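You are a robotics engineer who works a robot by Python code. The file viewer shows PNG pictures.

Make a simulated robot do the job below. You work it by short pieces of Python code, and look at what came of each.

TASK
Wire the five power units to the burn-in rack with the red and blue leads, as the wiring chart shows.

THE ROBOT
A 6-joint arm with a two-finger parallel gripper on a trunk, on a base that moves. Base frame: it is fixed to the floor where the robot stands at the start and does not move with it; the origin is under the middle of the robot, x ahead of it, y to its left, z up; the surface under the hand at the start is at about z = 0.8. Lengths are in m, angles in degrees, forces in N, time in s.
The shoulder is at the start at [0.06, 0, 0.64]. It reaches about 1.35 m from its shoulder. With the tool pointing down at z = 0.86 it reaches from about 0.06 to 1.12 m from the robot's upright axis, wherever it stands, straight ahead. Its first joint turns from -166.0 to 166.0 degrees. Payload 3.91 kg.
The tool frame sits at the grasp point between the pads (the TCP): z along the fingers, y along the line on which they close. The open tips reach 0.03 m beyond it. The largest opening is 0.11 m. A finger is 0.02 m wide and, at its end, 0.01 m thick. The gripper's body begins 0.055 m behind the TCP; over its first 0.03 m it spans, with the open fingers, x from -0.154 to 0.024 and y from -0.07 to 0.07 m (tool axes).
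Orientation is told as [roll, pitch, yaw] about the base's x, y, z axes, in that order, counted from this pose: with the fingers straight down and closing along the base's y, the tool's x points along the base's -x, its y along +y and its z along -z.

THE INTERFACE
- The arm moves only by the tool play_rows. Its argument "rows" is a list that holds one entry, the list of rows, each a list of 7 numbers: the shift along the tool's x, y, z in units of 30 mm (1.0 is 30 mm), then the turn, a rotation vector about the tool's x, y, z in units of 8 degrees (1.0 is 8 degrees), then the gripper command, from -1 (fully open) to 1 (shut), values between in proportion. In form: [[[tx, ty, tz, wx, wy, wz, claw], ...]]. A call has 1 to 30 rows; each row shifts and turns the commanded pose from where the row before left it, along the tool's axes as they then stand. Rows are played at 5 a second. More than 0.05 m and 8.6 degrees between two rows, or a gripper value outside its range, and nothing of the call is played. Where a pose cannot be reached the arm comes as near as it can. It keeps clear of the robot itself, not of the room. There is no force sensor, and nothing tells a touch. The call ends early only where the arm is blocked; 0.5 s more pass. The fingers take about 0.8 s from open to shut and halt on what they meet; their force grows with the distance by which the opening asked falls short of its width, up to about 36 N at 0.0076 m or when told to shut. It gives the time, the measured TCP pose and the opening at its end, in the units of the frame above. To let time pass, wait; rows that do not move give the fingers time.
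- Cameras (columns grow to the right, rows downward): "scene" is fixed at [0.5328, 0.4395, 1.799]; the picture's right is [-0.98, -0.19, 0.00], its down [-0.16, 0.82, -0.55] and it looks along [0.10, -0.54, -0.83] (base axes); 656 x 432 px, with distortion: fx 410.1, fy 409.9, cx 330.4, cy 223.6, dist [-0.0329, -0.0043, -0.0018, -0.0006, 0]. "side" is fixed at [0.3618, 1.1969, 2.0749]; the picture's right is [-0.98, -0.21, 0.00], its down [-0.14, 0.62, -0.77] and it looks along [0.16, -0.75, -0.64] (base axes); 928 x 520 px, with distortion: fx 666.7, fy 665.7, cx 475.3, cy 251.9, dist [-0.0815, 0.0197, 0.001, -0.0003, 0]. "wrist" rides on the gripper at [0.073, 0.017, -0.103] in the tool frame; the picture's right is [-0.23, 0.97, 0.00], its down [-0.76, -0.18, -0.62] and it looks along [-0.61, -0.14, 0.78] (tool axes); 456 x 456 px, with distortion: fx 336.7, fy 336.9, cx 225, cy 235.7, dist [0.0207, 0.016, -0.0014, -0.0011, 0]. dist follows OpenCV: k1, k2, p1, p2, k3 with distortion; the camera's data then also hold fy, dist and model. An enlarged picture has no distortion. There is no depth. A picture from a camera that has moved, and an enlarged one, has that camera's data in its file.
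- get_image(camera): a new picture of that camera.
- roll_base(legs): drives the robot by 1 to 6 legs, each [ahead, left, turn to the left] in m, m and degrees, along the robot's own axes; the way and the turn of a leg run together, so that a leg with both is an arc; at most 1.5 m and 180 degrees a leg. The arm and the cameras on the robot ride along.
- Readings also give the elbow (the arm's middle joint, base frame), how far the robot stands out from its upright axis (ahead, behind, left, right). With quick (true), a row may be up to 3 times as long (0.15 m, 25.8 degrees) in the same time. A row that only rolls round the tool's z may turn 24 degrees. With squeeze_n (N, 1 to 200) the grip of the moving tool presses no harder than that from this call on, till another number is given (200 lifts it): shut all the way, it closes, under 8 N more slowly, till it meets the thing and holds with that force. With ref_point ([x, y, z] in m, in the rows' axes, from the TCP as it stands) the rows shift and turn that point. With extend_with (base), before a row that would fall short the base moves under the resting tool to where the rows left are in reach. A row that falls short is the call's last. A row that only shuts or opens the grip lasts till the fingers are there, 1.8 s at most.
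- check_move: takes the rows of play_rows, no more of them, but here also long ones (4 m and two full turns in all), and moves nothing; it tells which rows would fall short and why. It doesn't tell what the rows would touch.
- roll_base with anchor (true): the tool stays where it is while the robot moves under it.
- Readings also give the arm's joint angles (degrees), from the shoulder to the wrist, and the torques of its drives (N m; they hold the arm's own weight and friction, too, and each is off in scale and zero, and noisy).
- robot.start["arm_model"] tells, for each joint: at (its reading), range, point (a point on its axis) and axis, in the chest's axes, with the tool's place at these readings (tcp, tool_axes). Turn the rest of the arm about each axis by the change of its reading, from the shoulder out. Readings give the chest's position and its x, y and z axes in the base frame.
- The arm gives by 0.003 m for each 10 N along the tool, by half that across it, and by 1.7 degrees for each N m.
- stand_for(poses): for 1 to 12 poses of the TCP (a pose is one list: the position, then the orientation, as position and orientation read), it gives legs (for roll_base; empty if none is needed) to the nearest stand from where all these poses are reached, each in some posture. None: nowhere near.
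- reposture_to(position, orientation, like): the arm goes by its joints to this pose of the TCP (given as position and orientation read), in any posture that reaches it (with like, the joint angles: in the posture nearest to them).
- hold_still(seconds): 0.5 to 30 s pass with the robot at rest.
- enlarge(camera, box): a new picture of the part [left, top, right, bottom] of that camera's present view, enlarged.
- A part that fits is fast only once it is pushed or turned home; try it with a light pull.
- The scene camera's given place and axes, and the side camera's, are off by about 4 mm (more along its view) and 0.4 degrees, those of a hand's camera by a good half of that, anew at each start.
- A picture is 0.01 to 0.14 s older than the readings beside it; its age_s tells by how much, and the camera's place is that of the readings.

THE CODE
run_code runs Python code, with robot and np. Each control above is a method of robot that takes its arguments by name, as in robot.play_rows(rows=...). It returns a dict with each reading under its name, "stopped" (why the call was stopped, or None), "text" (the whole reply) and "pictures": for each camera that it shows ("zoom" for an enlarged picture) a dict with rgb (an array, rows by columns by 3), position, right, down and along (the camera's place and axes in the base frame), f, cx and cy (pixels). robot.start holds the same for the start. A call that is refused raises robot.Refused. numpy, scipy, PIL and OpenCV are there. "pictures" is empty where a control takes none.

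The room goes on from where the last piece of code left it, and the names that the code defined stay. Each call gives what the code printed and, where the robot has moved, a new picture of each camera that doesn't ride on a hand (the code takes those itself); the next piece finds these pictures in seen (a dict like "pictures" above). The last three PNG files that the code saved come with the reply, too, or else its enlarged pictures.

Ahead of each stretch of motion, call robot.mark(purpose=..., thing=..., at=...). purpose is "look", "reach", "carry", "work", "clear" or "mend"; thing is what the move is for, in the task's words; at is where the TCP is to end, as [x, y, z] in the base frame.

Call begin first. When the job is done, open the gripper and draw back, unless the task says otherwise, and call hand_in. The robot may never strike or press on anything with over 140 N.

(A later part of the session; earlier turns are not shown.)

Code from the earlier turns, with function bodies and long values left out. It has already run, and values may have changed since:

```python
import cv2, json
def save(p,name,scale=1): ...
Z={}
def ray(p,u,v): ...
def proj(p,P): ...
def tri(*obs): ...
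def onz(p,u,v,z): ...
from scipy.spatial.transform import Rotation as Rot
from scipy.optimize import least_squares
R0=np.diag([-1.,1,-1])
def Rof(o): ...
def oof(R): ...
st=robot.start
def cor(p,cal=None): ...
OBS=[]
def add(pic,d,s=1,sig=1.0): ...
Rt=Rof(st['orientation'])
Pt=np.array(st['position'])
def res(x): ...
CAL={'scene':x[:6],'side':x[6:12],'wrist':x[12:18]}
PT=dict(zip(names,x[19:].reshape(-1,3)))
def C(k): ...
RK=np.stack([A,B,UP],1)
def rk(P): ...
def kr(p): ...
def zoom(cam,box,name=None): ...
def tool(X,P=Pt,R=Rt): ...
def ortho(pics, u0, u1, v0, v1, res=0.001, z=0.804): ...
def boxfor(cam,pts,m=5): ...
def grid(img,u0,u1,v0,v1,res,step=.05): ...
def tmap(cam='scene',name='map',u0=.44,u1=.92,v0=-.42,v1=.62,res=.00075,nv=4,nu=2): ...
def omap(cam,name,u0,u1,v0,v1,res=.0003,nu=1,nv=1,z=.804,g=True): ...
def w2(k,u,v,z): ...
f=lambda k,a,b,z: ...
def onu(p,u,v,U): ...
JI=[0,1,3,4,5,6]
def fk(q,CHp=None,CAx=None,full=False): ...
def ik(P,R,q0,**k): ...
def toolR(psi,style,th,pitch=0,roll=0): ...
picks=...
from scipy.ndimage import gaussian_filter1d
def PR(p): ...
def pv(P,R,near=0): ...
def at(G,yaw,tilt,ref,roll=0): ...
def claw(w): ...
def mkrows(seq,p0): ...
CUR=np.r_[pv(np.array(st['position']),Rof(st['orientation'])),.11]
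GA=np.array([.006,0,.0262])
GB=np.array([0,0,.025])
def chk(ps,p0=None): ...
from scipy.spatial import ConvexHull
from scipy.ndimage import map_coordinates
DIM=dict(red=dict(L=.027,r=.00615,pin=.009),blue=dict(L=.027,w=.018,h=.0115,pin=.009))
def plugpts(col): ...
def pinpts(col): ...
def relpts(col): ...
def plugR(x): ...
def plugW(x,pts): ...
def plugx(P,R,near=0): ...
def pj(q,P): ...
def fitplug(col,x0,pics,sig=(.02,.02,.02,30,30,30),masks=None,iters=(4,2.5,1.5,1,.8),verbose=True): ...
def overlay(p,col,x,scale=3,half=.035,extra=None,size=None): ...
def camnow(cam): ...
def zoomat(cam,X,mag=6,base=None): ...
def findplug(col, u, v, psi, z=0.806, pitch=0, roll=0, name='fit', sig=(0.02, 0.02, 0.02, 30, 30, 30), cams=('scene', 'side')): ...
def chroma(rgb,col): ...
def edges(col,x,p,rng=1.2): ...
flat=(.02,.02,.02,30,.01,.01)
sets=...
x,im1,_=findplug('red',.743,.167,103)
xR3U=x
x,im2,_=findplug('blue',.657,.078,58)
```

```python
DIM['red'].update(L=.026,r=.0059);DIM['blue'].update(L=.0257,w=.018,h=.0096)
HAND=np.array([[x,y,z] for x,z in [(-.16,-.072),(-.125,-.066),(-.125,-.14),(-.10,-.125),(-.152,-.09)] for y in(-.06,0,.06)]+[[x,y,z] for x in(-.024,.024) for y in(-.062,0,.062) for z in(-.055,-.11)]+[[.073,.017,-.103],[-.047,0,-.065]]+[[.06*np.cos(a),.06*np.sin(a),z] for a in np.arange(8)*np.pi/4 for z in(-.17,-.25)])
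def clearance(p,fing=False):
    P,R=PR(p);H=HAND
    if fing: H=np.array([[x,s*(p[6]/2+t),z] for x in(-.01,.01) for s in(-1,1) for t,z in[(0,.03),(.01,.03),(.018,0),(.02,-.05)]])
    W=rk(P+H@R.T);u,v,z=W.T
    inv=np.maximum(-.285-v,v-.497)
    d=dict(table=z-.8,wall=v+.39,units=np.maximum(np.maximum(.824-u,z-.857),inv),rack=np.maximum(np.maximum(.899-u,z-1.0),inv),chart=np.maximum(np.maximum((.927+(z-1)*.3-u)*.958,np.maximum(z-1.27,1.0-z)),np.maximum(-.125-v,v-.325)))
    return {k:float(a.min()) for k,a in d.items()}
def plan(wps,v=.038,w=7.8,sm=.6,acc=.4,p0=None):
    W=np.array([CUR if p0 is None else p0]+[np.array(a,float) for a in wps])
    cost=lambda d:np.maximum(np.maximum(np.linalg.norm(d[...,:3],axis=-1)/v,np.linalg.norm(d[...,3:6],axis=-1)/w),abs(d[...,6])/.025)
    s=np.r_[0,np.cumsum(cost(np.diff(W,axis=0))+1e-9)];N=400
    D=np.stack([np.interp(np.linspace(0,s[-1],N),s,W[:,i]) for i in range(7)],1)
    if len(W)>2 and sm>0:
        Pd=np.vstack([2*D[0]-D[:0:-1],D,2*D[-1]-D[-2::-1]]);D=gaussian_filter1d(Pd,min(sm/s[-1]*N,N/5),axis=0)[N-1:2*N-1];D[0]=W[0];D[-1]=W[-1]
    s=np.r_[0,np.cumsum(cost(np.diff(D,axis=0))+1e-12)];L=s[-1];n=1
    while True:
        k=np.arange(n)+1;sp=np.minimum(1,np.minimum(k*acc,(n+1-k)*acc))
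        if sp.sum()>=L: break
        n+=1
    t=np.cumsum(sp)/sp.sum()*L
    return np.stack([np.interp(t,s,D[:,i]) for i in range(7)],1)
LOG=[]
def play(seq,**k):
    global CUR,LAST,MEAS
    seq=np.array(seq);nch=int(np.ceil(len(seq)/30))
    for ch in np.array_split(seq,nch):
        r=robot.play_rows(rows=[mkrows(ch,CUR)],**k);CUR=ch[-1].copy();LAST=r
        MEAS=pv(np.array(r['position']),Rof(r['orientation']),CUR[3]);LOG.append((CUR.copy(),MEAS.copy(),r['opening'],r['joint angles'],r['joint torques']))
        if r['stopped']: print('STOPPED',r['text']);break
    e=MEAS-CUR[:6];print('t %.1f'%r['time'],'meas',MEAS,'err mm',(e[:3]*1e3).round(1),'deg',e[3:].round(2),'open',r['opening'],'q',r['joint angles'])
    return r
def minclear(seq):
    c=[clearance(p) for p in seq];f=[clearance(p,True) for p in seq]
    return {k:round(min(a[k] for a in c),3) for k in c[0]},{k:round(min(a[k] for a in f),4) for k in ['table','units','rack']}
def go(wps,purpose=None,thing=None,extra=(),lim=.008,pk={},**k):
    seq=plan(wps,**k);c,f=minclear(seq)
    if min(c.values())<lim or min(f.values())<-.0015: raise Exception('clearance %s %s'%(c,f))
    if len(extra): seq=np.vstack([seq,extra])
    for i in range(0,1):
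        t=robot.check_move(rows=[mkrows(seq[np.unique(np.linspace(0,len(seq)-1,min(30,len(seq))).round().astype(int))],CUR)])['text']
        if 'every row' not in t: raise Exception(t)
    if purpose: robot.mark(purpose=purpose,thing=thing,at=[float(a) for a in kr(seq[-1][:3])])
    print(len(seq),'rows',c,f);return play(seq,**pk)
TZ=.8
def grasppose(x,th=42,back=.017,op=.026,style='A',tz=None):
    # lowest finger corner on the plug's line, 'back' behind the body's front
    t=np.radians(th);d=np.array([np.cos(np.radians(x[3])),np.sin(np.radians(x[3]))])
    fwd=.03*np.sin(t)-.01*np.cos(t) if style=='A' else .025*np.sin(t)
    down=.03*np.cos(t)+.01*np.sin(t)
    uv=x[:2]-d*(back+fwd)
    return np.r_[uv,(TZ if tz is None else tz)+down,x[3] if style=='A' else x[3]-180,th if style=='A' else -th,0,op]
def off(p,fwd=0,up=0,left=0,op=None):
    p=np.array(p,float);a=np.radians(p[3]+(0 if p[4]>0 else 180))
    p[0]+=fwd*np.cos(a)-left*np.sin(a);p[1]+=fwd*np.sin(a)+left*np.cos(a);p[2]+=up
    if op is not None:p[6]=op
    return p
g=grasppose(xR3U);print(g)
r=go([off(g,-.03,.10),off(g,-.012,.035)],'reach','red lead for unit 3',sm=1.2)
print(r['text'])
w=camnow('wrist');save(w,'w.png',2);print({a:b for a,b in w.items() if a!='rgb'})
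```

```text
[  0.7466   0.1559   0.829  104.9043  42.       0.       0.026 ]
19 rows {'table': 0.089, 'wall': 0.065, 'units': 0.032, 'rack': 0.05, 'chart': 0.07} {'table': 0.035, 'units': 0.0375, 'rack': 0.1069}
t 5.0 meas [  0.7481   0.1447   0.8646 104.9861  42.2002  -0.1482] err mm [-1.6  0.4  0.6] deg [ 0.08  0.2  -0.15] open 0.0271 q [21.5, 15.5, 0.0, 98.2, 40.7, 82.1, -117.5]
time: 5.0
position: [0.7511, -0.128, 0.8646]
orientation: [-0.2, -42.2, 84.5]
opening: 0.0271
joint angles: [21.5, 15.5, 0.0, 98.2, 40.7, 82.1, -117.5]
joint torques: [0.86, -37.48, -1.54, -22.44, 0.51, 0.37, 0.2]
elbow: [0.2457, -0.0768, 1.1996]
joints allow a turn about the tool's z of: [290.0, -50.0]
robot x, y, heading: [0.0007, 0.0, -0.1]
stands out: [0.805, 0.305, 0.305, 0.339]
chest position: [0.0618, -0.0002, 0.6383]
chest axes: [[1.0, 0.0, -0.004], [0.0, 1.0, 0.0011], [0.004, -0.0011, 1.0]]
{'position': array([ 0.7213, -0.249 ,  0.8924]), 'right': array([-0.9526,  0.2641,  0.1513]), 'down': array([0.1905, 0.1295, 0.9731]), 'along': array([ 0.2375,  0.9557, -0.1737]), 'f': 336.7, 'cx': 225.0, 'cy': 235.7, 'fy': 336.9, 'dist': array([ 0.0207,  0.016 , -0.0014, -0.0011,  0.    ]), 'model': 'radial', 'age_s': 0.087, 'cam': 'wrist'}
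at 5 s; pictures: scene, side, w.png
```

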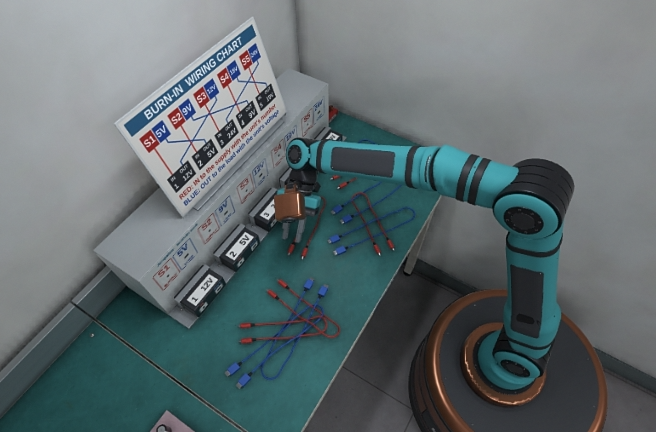

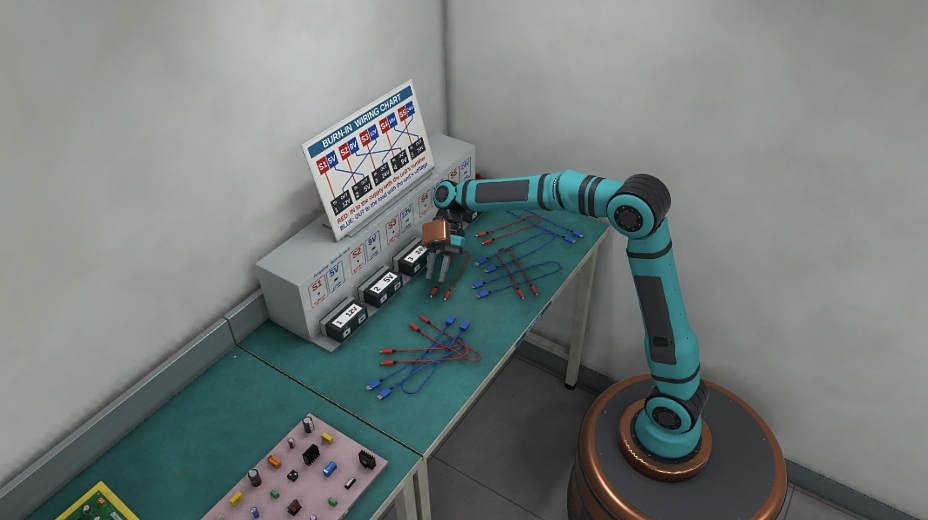

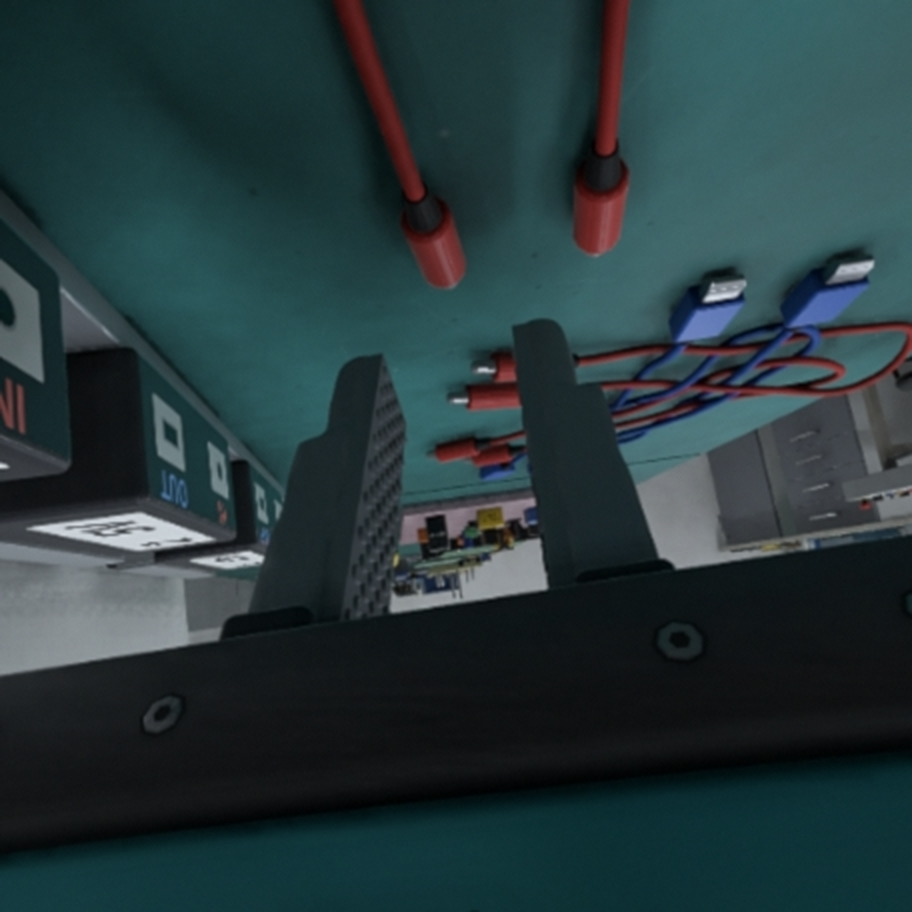

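```python
def fingerpts(op):
    return np.array([[x,s*(op/2+t),.03] for s in(-1,1) for x in(-.01,.01) for t in(0,.01)])
P,R=PR(MEAS);FP=P+fingerpts(LAST['opening'])@R.T
ims=[]
for cam in ['scene','side']:
    z=zoomat(cam,P+R@[0,0,.025]);Z['f_'+cam]=z;q=cor(z);uv=pj(q,P+R@[0,0,.03]);k=4
    M=np.array([[k,0,300-k*uv[0]],[0,k,300-k*uv[1]]]);im=cv2.warpAffine(z['rgb'],M,(600,600),flags=cv2.INTER_CUBIC)
    for e in (pj(q,FP)-uv)*k+300: cv2.drawMarker(im,(int(round(e[0])),int(round(e[1]))),(0,255,255),cv2.MARKER_CROSS,7,1)
    ims.append(im)
save(np.hstack(ims),'a.png')
z=zoom('wrist',[150,60,330,240],'w4');im=cv2.resize(z['rgb'],None,fx=2,fy=2,interpolation=cv2.INTER_CUBIC)
for e in pj(cor(z),FP)*2+.5: cv2.drawMarker(im,(int(round(e[0])),int(round(e[1]))),(0,255,255),cv2.MARKER_CROSS,7,1)
save(im,'b.png')
x=fitplug('red',xR3U,[z],flat);x2=fitplug('red',[0.7004,0.1745,0.8062,104.6,0,0],[z],flat)
print(xR3U)
save(np.hstack([overlay(z,'red',x,half=.02),overlay(z,'red',xR3U,half=.02)]),'c.png')
```

```text
red [  0.7367   0.186    0.8059 104.8261   1.0318   0.0001] n [66] med 0.56
red [  0.6978   0.1756   0.806  104.891   -0.0002  -0.    ] n [66] med 0.51
[  0.7389   0.1845   0.8066 104.9043   1.032    0.    ]
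at 5 s; pictures: w4.png, b.png, c.png
```

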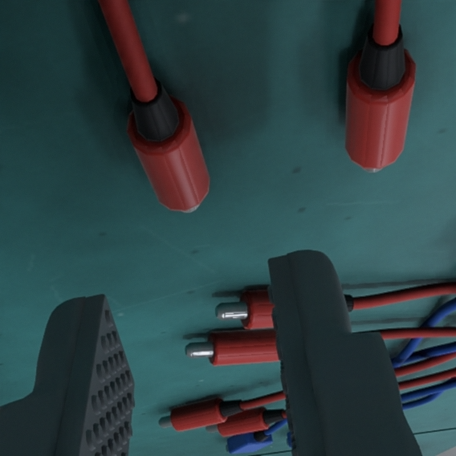

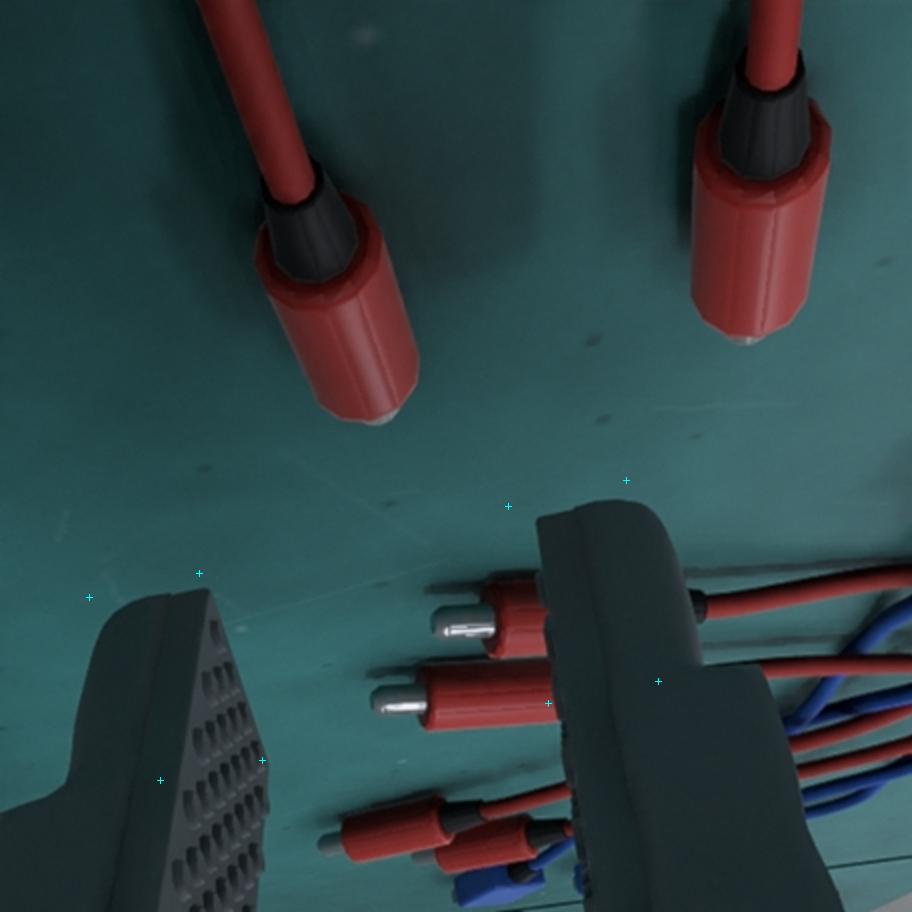

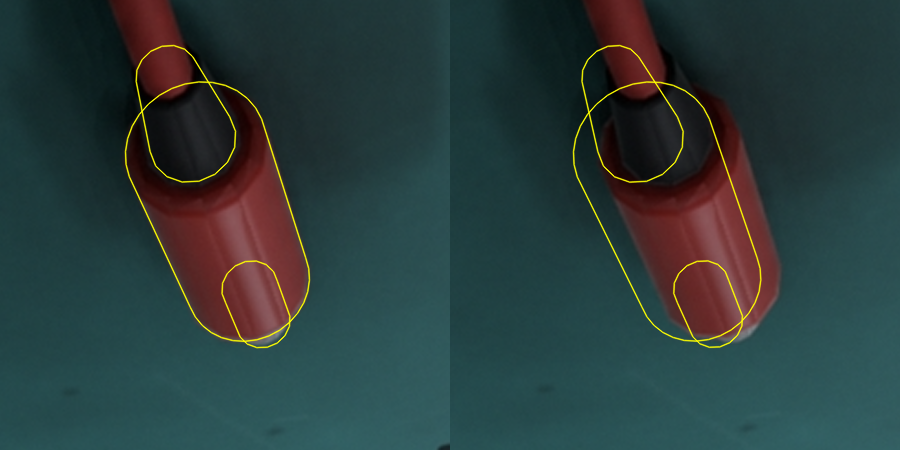

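View /workdir/runs/start0/a.png

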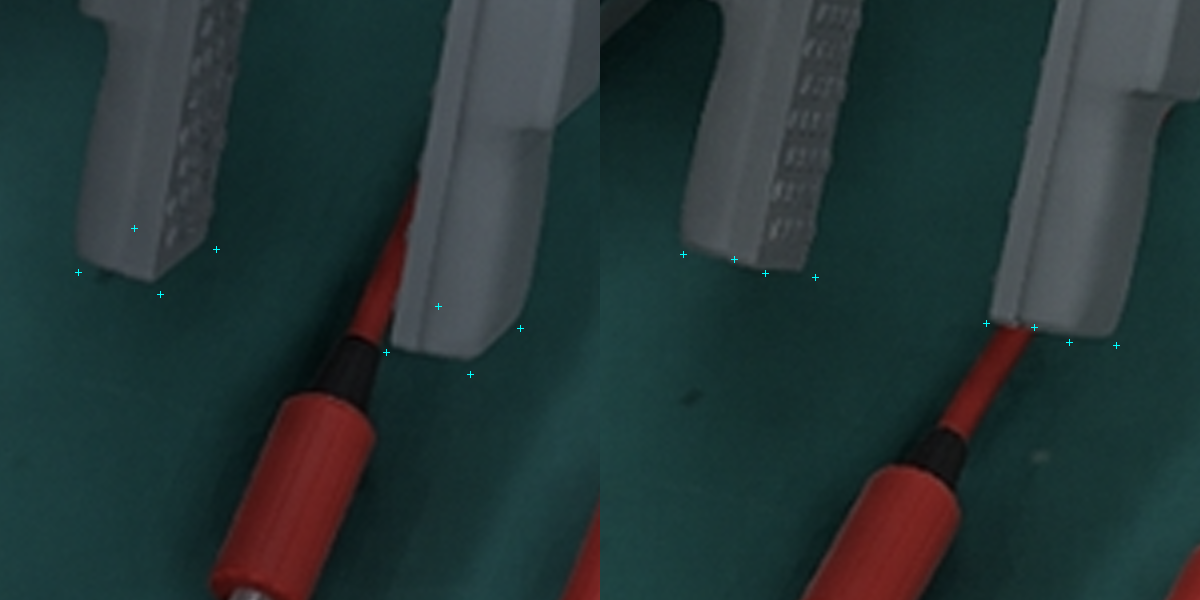

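```python
def camM(p): return np.stack([p['right'],p['down'],p['along']],1)
for p,(P,R) in [(Z['w1'],(Pt,Rt)),(Z['w4'],PR(MEAS))]:
    print((p['position']-P)@R,(R.T@camM(p)).T.ravel())
Z['w0']=dict(robot.start['pictures']['wrist'],cam='wrist');Z['w5']=w
POSE={0:(Pt,Rt,.11),1:(*PR(MEAS),LAST['opening'])}
for k in ['w0','w1','w2','w3','g1','g2','p1','p2','p3']: Z[k]['pose']=0
for k in ['w4','w5','f_scene','f_side']: Z[k]['pose']=1
FOB=[]
def addf(pic,sx,sy,u,v,s=1,sig=1): FOB.append((pic,sx,sy,(u+.5)/s-.5,(v+.5)/s-.5,sig))
addf('w4',1,-1,208,589,2);addf('w4',1,1,537,519,2);addf('w4',-1,-1,268,775,2,4)
addf('w3',1,1,692,29,2,1.5);addf('w3',-1,1,692,192,2,4);addf('w0',1,-1,207,391,2,1);addf('w0',-1,-1,242,457,2,1)
P,R=PR(MEAS)
for cam,L,o in [('scene',[(-1,-1,153,280),(1,-1,205,240),(-1,1,392,344)],0),('side',[(-1,-1,755,265),(1,-1,803,269),(-1,1,991,319)],600)]:
    uv=pj(cor(Z['f_'+cam]),P+R@[0,0,.03])
    for sx,sy,a,b in L: addf('f_'+cam,sx,sy,(a-o-300)/4+uv[0],(b-300)/4+uv[1],1,.7)
add('w5',dict(O2=(170,432),I2=(215,470),I3=(2,308)),2,1.0)
add('w4',dict(k9=(289,184),k10=(772,70)),2,2)
add('w4',dict(j6=(707,605),j5=(764,669)),2,3) if 0 else None
def BA(verbose=True):
    global CAL,PT,FIN,DP
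    names=sorted({o[1] for o in OBS});ids=sorted(POSE);n0=22+6*len(ids)
    X={n:(PT[n] if n in PT else tri(*[(C(o[0]),o[2],o[3]) for o in OBS if o[1]==n])[0]) for n in names}
    pics={o[0] for o in OBS}|{o[0] for o in FOB}
    def res(x):
        cal={'scene':x[:6],'side':x[6:12],'wrist':x[12:18]};zj=x[18];fin=x[19:22];dp=dict(zip(ids,x[22:n0].reshape(-1,6)));pts=dict(zip(names,x[n0:].reshape(-1,3)))
        dR={i:Rot.from_rotvec(dp[i][3:]).as_matrix() for i in ids};Cs={}
        for k in pics:
            q=cor(Z[k],cal)
            if q['cam']=='wrist':
                i=q['pose'];P=POSE[i][0];q['position']=P+dp[i][:3]+dR[i]@(q['position']-P)
                for a in('right','down','along'): q[a]=dR[i]@q[a]
            Cs[k]=q
        r=[]
        for pic,n,u,v,s in OBS: r+=list((pj(Cs[pic],pts[n])-[u,v])/s)
        for pic,sx,sy,u,v,s in FOB:
            i=Z[pic]['pose'];P,R,op=POSE[i]
            r+=list((pj(Cs[pic],P+dp[i][:3]+dR[i]@R@[sx*fin[0],sy*(op/2+fin[1]),fin[2]])-[u,v])/s)
        for c,sp,sa in [('scene',.004,.4),('side',.004,.4),('wrist',.002,.25)]: r+=list(cal[c][:3]/sp)+list(cal[c][3:]/np.radians(sa))
        for i in ids: r+=list(dp[i][:3]/.0003)+list(dp[i][3:]/np.radians(.1))
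        r+=list((fin-[.01,0,.03])/[.001,.001,.0015])
        for n in names:
            if n[0] in 'jk': r.append((pts[n][2]-zj)/.001)
        for g in 'SLIO':
            a=rk([pts[g+str(i)] for i in range(1,6)]); r+=list((a[:,2]-a[:,2].mean())/.0003)+list(np.diff(a[:,0],2)/.0003)+list((np.diff(a[:,1])+.15)/.0003)
        return np.array(r)
    x0=np.r_[CAL['scene'],CAL['side'],CAL['wrist'],.806,.01,0,.03,np.zeros(6*len(ids)),np.concatenate([X[n] for n in names])]
    s=least_squares(res,x0,x_scale=.001,loss='soft_l1',max_nfev=15);x=s.x
    CAL={'scene':x[:6],'side':x[6:12],'wrist':x[12:18]};PT=dict(zip(names,x[n0:].reshape(-1,3)));FIN=x[19:22];DP=x[22:n0].reshape(-1,6)
    print(s.cost,len(s.fun));print(x[:18].reshape(3,6)*[1e3,1e3,1e3,57.3,57.3,57.3],x[18],'finger',FIN);print(DP*[1e3,1e3,1e3,57.3,57.3,57.3])
    k=len(OBS);rr=s.fun[:2*(k+len(FOB))].reshape(-1,2)
    for o,e in zip(OBS+FOB,rr):
        if np.abs(e).max()>2: print('big',o,e)
    for g in 'SLIO': print(g,rk([PT[g+str(i)] for i in range(1,6)]).T.round(4).tolist())
BA()
x,im1,pics=findplug('red',.743,.167,103,sig=flat,name=None)
x=fitplug('red',x,[Z['w4']],flat)
x=fitplug('red',x,pics+[Z['w4']])
```

```text
[ 0.0737  0.0165 -0.103 ] [-0.2246  0.9745  0.0017 -0.7617 -0.1744 -0.6239 -0.6076 -0.1413  0.7815]
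[ 0.0727  0.0177 -0.1035] [-0.2287  0.9735 -0.0002 -0.7627 -0.1794 -0.6214 -0.6049 -0.1421  0.7835]
43.622897678889714 347
[[-2.7085  1.3905 -2.9087 -0.0939 -0.158  -0.1087]
 [ 1.4978 -0.6961  0.8897 -0.1215  0.1761 -0.2994]
 [-2.0106 -2.7368 -0.6885  0.0583  0.0772  0.0902]] 0.8067506216205295 finger [0.0094 0.0008 0.0296]
[[ 0.007   0.0225 -0.0518 -0.0064  0.012  -0.0109]
 [-0.0105 -0.0304  0.0448  0.0229 -0.0169  0.0068]]
big ('c4', 'I2', 281.0, 417.0, 1.0) [0.0276 5.3496]
big ('c4', 'O3', 512.0, 150.0, 1.0) [ 0.2157 -5.3257]
big ('w3', 1, 1, 345.75, 14.25, 1.5) [3.668  1.1892]
big ('w0', 1, -1, 103.25, 195.25, 1) [2.8172 0.2939]
big ('w0', -1, -1, 120.75, 228.25, 1) [ 2.3844 -0.5072]
S [[0.8979, 0.8981, 0.8983, 0.8984, 0.8985], [0.4397, 0.2897, 0.1397, -0.0103, -0.1604], [0.9295, 0.9295, 0.9296, 0.9295, 0.9296]]
L [[0.8992, 0.8992, 0.8991, 0.8991, 0.8991], [0.3746, 0.2246, 0.0745, -0.0755, -0.2255], [0.928, 0.9281, 0.928, 0.928, 0.9281]]
I [[0.8234, 0.8234, 0.8234, 0.8235, 0.8237], [0.4371, 0.287, 0.1372, -0.0127, -0.1628], [0.8295, 0.8295, 0.8295, 0.8295, 0.8295]]
O [[0.823, 0.8233, 0.8237, 0.824, 0.8243], [0.3771, 0.2272, 0.0772, -0.0729, -0.2229], [0.829, 0.8289, 0.829, 0.829, 0.829]]
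red [  0.7384   0.1847   0.8061 104.8051  -0.0003  -0.0001] n [82, 74] med 0.52
red [  0.7379   0.1853   0.8055 104.7071  -0.0005  -0.    ] n [66] med 0.42
red [  0.7383   0.1847   0.8059 104.4474  -1.312   -0.    ] n [82, 75, 65] med 0.86
at 5 s; pictures: 117_zoom.png, 118_zoom.png
```

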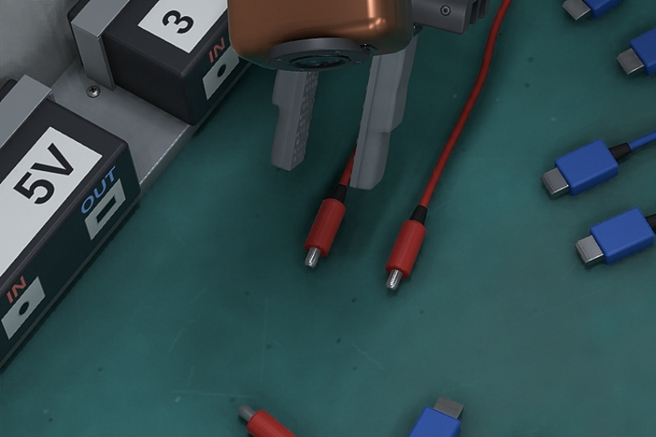

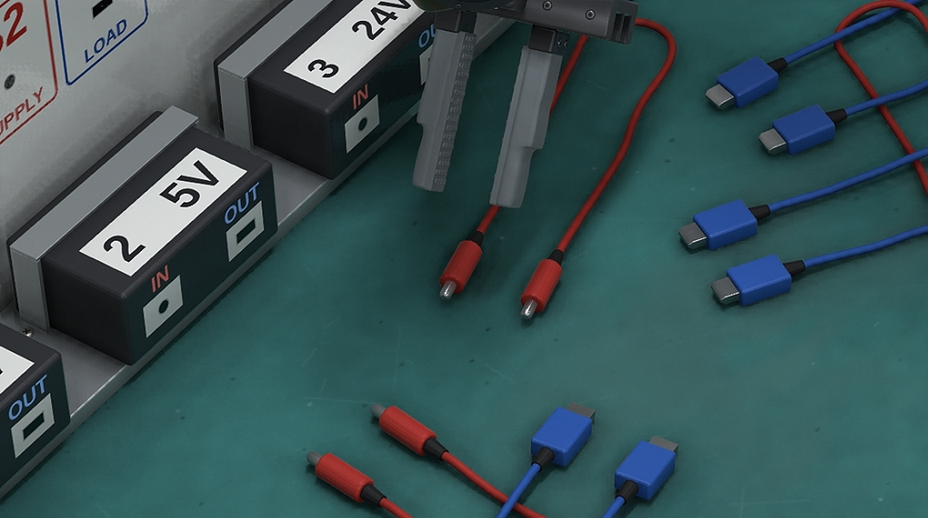

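```python
P,R=PR(CUR);p=Z['w4'];print('cam in commanded',(p['position']-P)@R,(R.T@camM(p)).T.ravel())
print('cam start nominal',(Z['w1']['position']-Pt)@R0,(R0.T@camM(Z['w1'])).T.ravel())
MOUNT=[(Z['w1'],Pt,Rt),(Z['w4'],*PR(MEAS))]
xR3U=np.r_[.7383,.1847,.806,104.7,0,0]
g=grasppose(xR3U);g[0]+=.001;g[2]-=.0005
r=go([g],'reach','red lead for unit 3',v=.015)
w=camnow('wrist');MOUNT.append((w,*PR(MEAS)))
for (P,R) in [PR(MEAS),PR(CUR)]: print((w['position']-P)@R,(R.T@camM(w)).T.ravel())
z=zoom('wrist',[170,125,300,255],'w6');save(z,'b.png',2)
x=fitplug('red',xR3U,[z],flat)
P,R=PR(MEAS)
save(np.hstack([overlay(zoomat(c,P+R@[0,0,.025]),'red',xR3U,extra=P+fingerpts(LAST['opening'])@R.T) for c in ['scene','side']]),'a.png')
```

```text
cam in commanded [ 0.0721  0.019  -0.1031] [-0.226   0.9742 -0.0001 -0.761  -0.1767 -0.6242 -0.608  -0.1411  0.7812]
cam start nominal [ 0.0735  0.0164 -0.1032] [-0.2263  0.9741  0.0004 -0.7625 -0.1768 -0.6223 -0.606  -0.141   0.7828]
Traceback (most recent call last):
  File "code19", line 7, in <module>
    r=go([g],'reach','red lead for unit 3',v=.015)
  File "code16", line 40, in go
    if min(c.values())<lim or min(f.values())<-.0015: raise Exception('clearance %s %s'%(c,f))
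                                                      ^^^^^^^^^^^^^^^^^^^^^^^^^^^^^^^^^^^^^^^^
Exception: clearance {'table': 0.053, 'wall': 0.331, 'units': 0.003, 'rack': 0.049, 'chart': 0.075} {'table': -0.0005, 'units': 0.033, 'rack': 0.1073}
at 5 s; pictures: none, as the robot has not moved
```

```python
g=grasppose(xR3U,th=38);g[0]+=.0008;g[2]-=.0005
r=go([g],'reach','red lead for unit 3',v=.015,lim=.002)
w=camnow('wrist');MOUNT.append((w,*PR(MEAS)))
for (P,R) in [PR(MEAS),PR(CUR)]: print((w['position']-P)@R,(R.T@camM(w)).T.ravel())
z=zoom('wrist',[170,125,300,255],'w6');save(z,'b.png',2)
x=fitplug('red',xR3U,[z],flat)
P,R=PR(MEAS)
save(np.hstack([overlay(zoomat(c,P+R@[0,0,.025]),'red',xR3U,extra=P+fingerpts(LAST['opening'])@R.T) for c in ['scene','side']]),'a.png')
```

```text
5 rows {'table': 0.058, 'wall': 0.332, 'units': 0.005, 'rack': 0.049, 'chart': 0.074} {'table': -0.0005, 'units': 0.0334, 'rack': 0.1074}
t 6.4 meas [  0.7452   0.1562   0.8323 104.9591  37.9     -0.0789] err mm [-0.9 -1.8  3. ] deg [ 0.26 -0.1  -0.08] open 0.0271 q [19.5, 15.8, 0.0, 100.5, 37.8, 77.2, -117.1]
[ 0.0718  0.0172 -0.1022] [-0.2309  0.973  -0.001  -0.7603 -0.1811 -0.6238 -0.6072 -0.1432  0.7816]
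[ 0.0711  0.018  -0.1056] [-0.2266  0.974  -0.0023 -0.7622 -0.1788 -0.6221 -0.6064 -0.1392  0.7829]
red [  0.7396   0.1849   0.807  104.4406   0.0002  -0.    ] n [62] med 0.31
at 6 s; pictures: scene, side, w6.png, b.png, a.png
```

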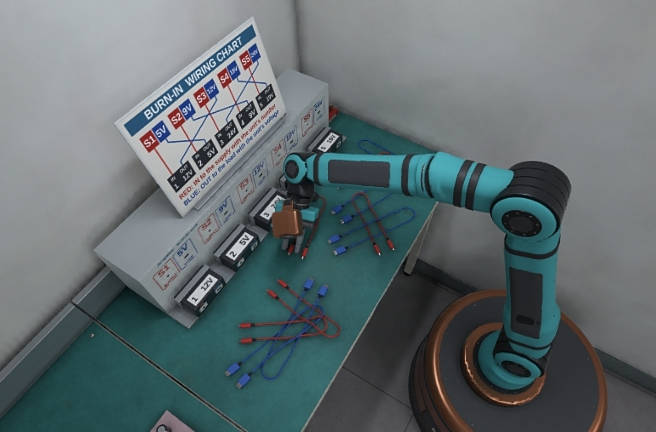

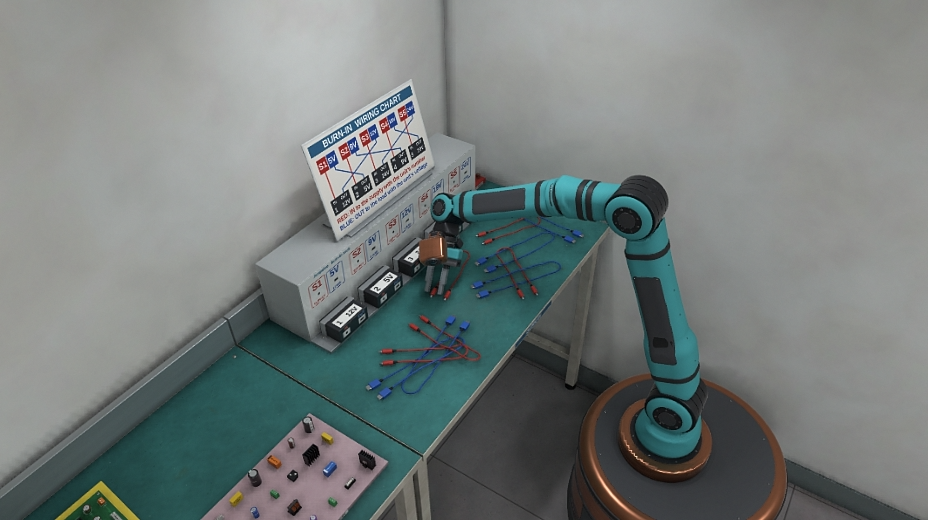

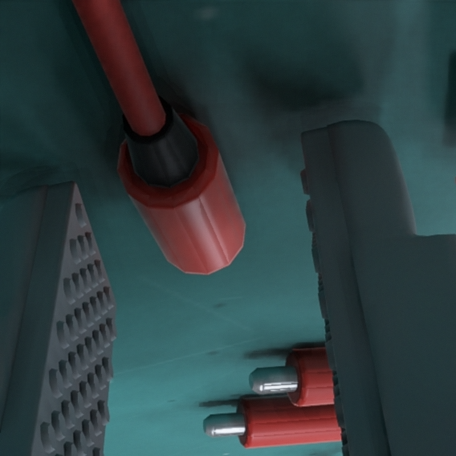

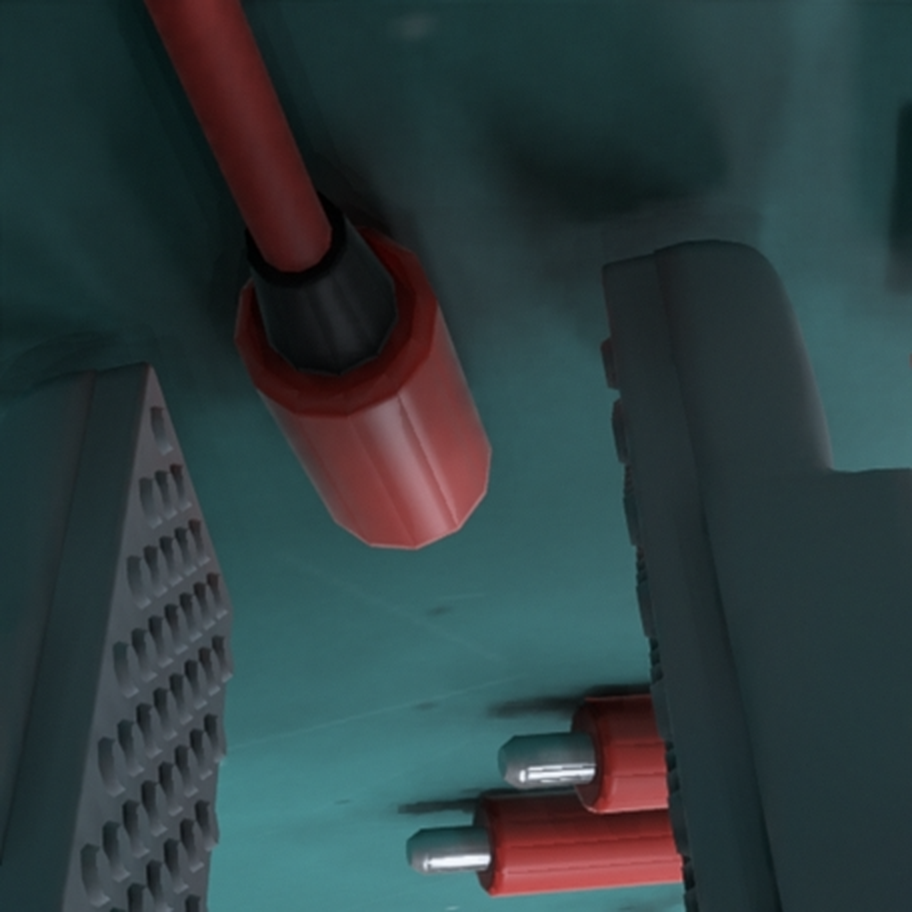

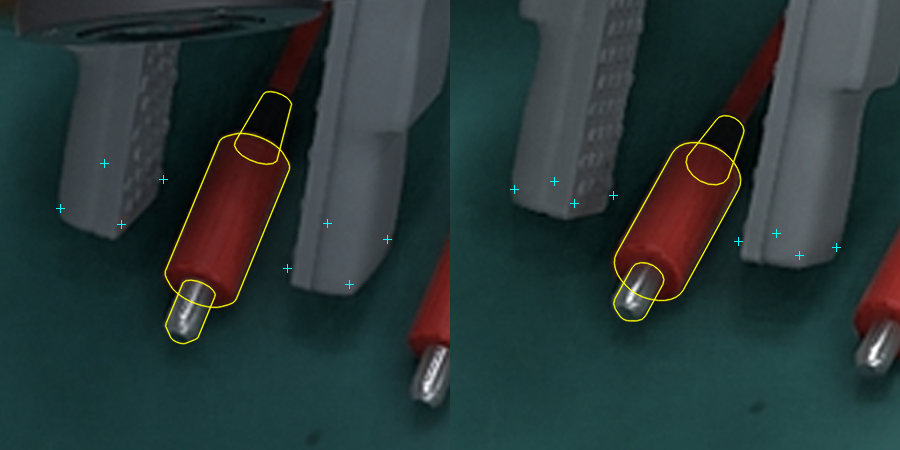

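```python
r=robot.get_image(camera='wrist');print({k:v for k,v in r.items() if k!='pictures'});print(r['pictures']['wrist']['position'],w['position'])
print(LAST['text'])
P,R=PR(MEAS)
q=np.array(LAST['joint angles'])[JI];Pf,Rf=fk(q,np.array(LAST['chest position']),np.array(LAST['chest axes']).T);print('fk',pv(Pf,Rf))
q=np.array(LOG[0][3])[JI];Pf,Rf=fk(q,np.array(LAST['chest position']),np.array(LAST['chest axes']).T);print('fk prev',pv(Pf,Rf),LOG[0][1])
z=zoomat('side',P+R@[0,-.04,-.05]);save(z,'a.png');z=zoomat('scene',P+R@[0,-.04,-.05]);save(z,'b.png',1.5)
save(w,'w.png',2)
```

```text
{'stopped': None, 'text': 'taken', 'taken': ''}
[ 0.7236 -0.2334  0.8688] [ 0.7236 -0.2334  0.8688]
time: 6.4
position: [0.7525, -0.1163, 0.8323]
orientation: [-0.1, -37.9, 84.4]
opening: 0.0271
joint angles: [19.5, 15.8, 0.0, 100.5, 37.8, 77.2, -117.1]
joint torques: [1.55, -37.85, -1.74, -22.34, 0.43, 0.34, 0.16]
elbow: [0.255, -0.0661, 1.1961]
joints allow a turn about the tool's z of: [290.0, -50.0]
robot x, y, heading: [0.0007, 0.0, -0.1]
stands out: [0.807, 0.305, 0.305, 0.313]
chest position: [0.0619, -0.0001, 0.6383]
chest axes: [[1.0, 0.0, -0.0041], [0.0, 1.0, 0.0009], [0.0041, -0.0009, 1.0]]
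fk [  0.742    0.1583   0.8325 104.9586  37.8833  -0.1736]
fk prev [  0.7455   0.1442   0.8664 104.8257  41.9926  -0.2775] [  0.7481   0.1447   0.8646 104.9861  42.2002  -0.1482]
at 6 s; pictures: a.png, b.png, w.png
```

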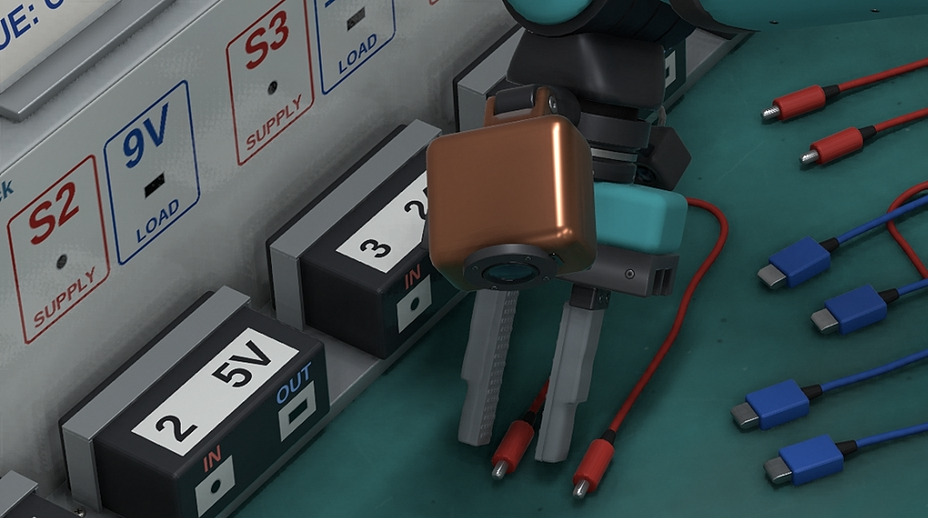

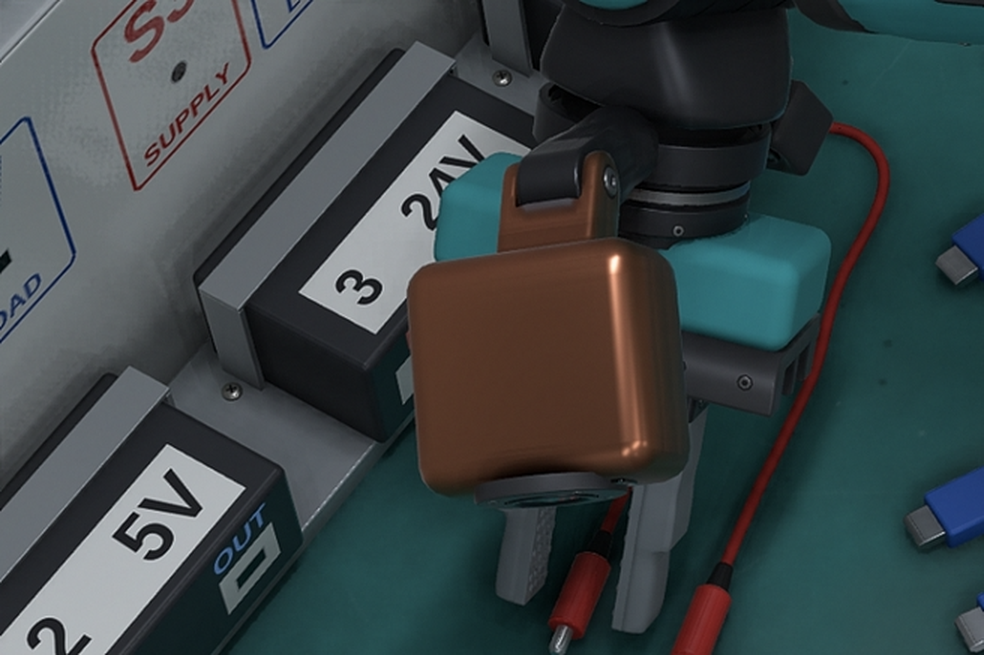

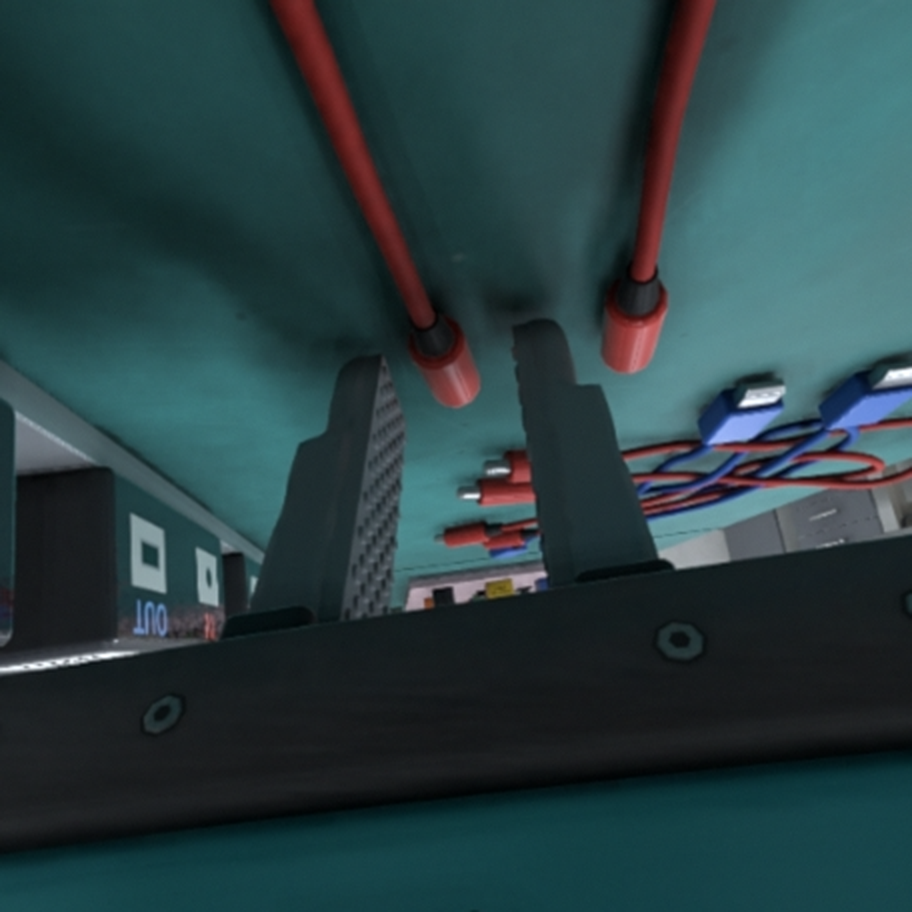

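```python
MP=np.array([.073,.017,-.103])
MR=Rot.from_matrix(np.array([R.T@camM(p) for p,P,R in MOUNT]+[R0.T@camM(Z['w1']),PR(CUR)[1].T@camM(w)])).mean().as_matrix();print(MR.T)
def setpose(p,P,R):
    p['position']=P+R@MP;p['right'],p['down'],p['along']=(R@MR).T;return p
_zoom0=zoom
def zoom(cam,box,name=None):
    z=_zoom0(cam,box,name)
    if cam=='wrist': z['raw']=(z['position'],camM(z));setpose(z,*PR(CUR));z['cur']=CUR.copy()
    return z
def camnow(cam):
    if cam=='wrist':
        p=robot.get_image(camera='wrist')['pictures']['wrist'];p['raw']=(p['position'],camM(p));setpose(p,*PR(CUR));p['cur']=CUR.copy()
    else: p=dict(robot.start['pictures'][cam])
    p['cam']=cam;return p
POSE={0:(Pt,R0,.11),1:(*PR((LOG[0][0][:6]+LOG[0][1])/2),.0271),2:(*PR((2*LOG[1][0][:6]+LOG[1][1])/3),.0271)}
Z['w6']['pose']=2;Z['w7']=w;w['pose']=2
for k,p in Z.items():
    if p.get('cam')=='wrist' and 'pose' in p: setpose(p,*POSE[p['pose']][:2])
addf('w6',1,-1,148,364,2);addf('w6',1,1,603,266,2);addf('w6',-1,-1,231,610,2,4)
add('w7',dict(O2=(150,553),I2=(207,577)),2,.7);add('w6',dict(k9=(291,238)),2,3)
OBS[:]=[o for o in OBS if not(o[0]=='c4' and o[1] in('I2','O3'))]
import inspect
PSIG=(.001,.15)
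def BA(verbose=True):
    global CAL,PT,FIN,DP
    names=sorted({o[1] for o in OBS});ids=sorted(POSE);n0=22+6*len(ids)
    X={n:(PT[n] if n in PT else tri(*[(C(o[0]),o[2],o[3]) for o in OBS if o[1]==n])[0]) for n in names}
    pics={o[0] for o in OBS}|{o[0] for o in FOB}
    def res(x):
        cal={'scene':x[:6],'side':x[6:12],'wrist':x[12:18]};zj=x[18];fin=x[19:22];dp=dict(zip(ids,x[22:n0].reshape(-1,6)));pts=dict(zip(names,x[n0:].reshape(-1,3)))
        dR={i:Rot.from_rotvec(dp[i][3:]).as_matrix() for i in ids};Cs={}
        for k in pics:
            q=cor(Z[k],cal)
            if q['cam']=='wrist':
                i=q['pose'];P=POSE[i][0];q['position']=P+dp[i][:3]+dR[i]@(q['position']-P)
                for a in('right','down','along'): q[a]=dR[i]@q[a]
            Cs[k]=q
        r=[]
        for pic,n,u,v,s in OBS: r+=list((pj(Cs[pic],pts[n])-[u,v])/s)
        for pic,sx,sy,u,v,s in FOB:
            i=Z[pic]['pose'];P,R,op=POSE[i]
            r+=list((pj(Cs[pic],P+dp[i][:3]+dR[i]@R@[sx*fin[0],sy*(op/2+fin[1]),fin[2]])-[u,v])/s)
        for c,sp,sa in [('scene',.004,.4),('side',.004,.4),('wrist',.002,.25)]: r+=list(cal[c][:3]/sp)+list(cal[c][3:]/np.radians(sa))
        for i in ids: r+=list(dp[i][:3]/PSIG[0])+list(dp[i][3:]/np.radians(PSIG[1]))
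        r+=list((fin-[.01,0,.03])/[.001,.001,.0005])
        for n in names:
            if n[0] in 'jk': r.append((pts[n][2]-zj)/.001)
        for g in 'SLIO':
            a=rk([pts[g+str(i)] for i in range(1,6)]); r+=list((a[:,2]-a[:,2].mean())/.0003)+list(np.diff(a[:,0],2)/.0003)+list((np.diff(a[:,1])+.15)/.0003)
        return np.array(r)
    x0=np.r_[CAL['scene'],CAL['side'],CAL['wrist'],.806,.01,0,.03,np.zeros(6*len(ids)),np.concatenate([X[n] for n in names])]
    s=least_squares(res,x0,x_scale=.001,loss='soft_l1',max_nfev=15);x=s.x
    CAL={'scene':x[:6],'side':x[6:12],'wrist':x[12:18]};PT=dict(zip(names,x[n0:].reshape(-1,3)));FIN=x[19:22];DP=x[22:n0].reshape(-1,6)
    print(s.cost,len(s.fun));print(x[:18].reshape(3,6)*[1e3,1e3,1e3,57.3,57.3,57.3],x[18],'finger',FIN);print((np.c_[rk(DP[:,:3]),rk(DP[:,3:])]*[1e3,1e3,1e3,57.3,57.3,57.3]).round(2))
    k=len(OBS);rr=s.fun[:2*(k+len(FOB))].reshape(-1,2)
    for o,e in zip(OBS+FOB,rr):
        if np.abs(e).max()>2: print('big',o,e)
    for g in 'SLIO': print(g,rk([PT[g+str(i)] for i in range(1,6)]).T.round(4).tolist())
BA()
x,im1,pics=findplug('red',.743,.167,103,sig=flat,name=None)
z=zoom('wrist',[170,125,300,255]);xw=fitplug('red',x,[z],flat);print(CUR,grasppose(xw,38,tz=xw[2]-.006))
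```

```text
[[-0.2274  0.9738 -0.0003]
 [-0.7619 -0.1781 -0.6227]
 [-0.6064 -0.1414  0.7825]]
26.54280378187822 361
[[-3.1551  1.0646 -1.9332 -0.0944 -0.177  -0.0072]
 [ 0.7273 -0.5117  1.323  -0.1153  0.1787 -0.2025]
 [-1.2538 -3.0912 -0.6175  0.0195 -0.0296  0.0198]] 0.8059640737266487 finger [0.0096 0.0009 0.03  ]
[[-0.09 -0.04 -0.49 -0.04  0.01 -0.07]
 [ 0.53 -0.43  0.03  0.06 -0.02  0.01]
 [-0.48  0.37  0.39  0.01 -0.    0.06]]
S [[0.8997, 0.8996, 0.8995, 0.8994, 0.8992], [0.439, 0.289, 0.139, -0.0109, -0.161], [0.929, 0.929, 0.9291, 0.929, 0.9291]]
L [[0.9007, 0.9005, 0.9002, 0.8999, 0.8997], [0.374, 0.224, 0.074, -0.076, -0.2261], [0.9276, 0.9277, 0.9276, 0.9276, 0.9277]]
I [[0.8253, 0.825, 0.8248, 0.8246, 0.8246], [0.4366, 0.2865, 0.1367, -0.0133, -0.1633], [0.8288, 0.8287, 0.8288, 0.8287, 0.8288]]
O [[0.8247, 0.8248, 0.8249, 0.825, 0.8251], [0.3766, 0.2267, 0.0766, -0.0735, -0.2235], [0.8284, 0.8284, 0.8286, 0.8285, 0.8285]]
red [  0.74     0.1845   0.8053 104.385   -0.0003  -0.0001] n [82, 74] med 0.72
red [  0.7404   0.1852   0.8036 104.2046  -0.      -0.0001] n [62] med 0.33
[  0.7461   0.158    0.8293 104.7     38.       0.       0.026 ] [  0.7472   0.1585   0.8274 104.2046  38.       0.       0.026 ]
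at 6 s; pictures: 129_zoom.png, 130_zoom.png, 131_zoom.png
```

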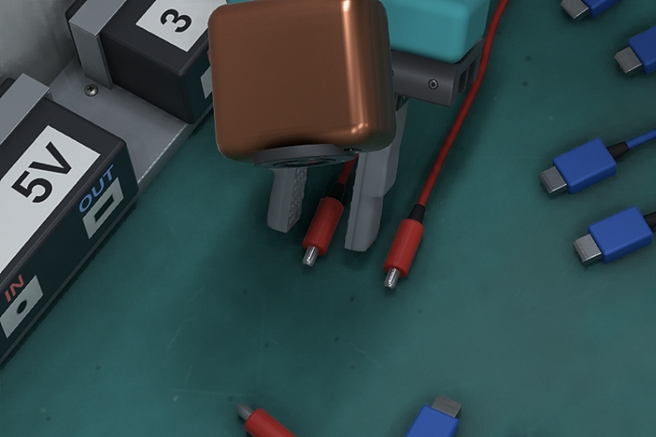

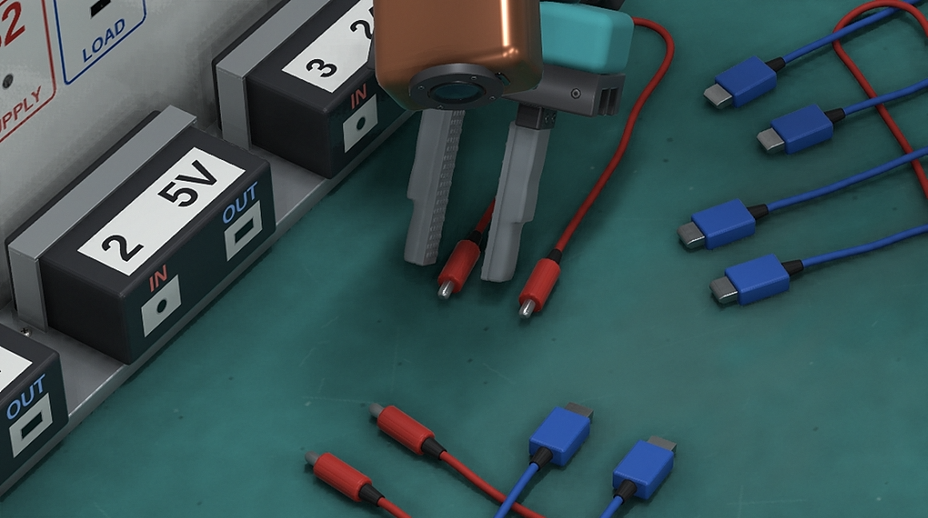

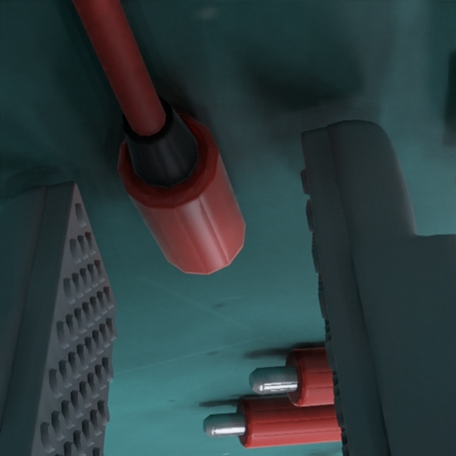

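```python
g=np.r_[.7472,.1585,.8277,104.4,38,0,.024]
robot.mark(purpose='reach',thing='red lead for unit 3',at=[float(a) for a in kr(g[:3])])
r=play([g,np.r_[g[:6],.02],np.r_[g[:6],0]])
z=zoom('wrist',[180,135,280,235],'w8');save(z,'b.png',2)
P,R=PR(CUR)
save(np.hstack([overlay(zoomat(c,P+R@[0,0,.025]),'red',x,extra=P+fingerpts(LAST['opening'])@R.T) for c in ['scene','side']]),'a.png')
```

```text
t 7.5 meas [  0.7473   0.1578   0.8296 104.6822  38.1      0.0787] err mm [ 0.1 -0.7  1.9] deg [0.28 0.1  0.08] open 0.0102 q [19.5, 16.0, 0.0, 100.5, 38.0, 77.1, -116.9]
at 8 s; pictures: scene, side, w8.png, b.png, a.png
```

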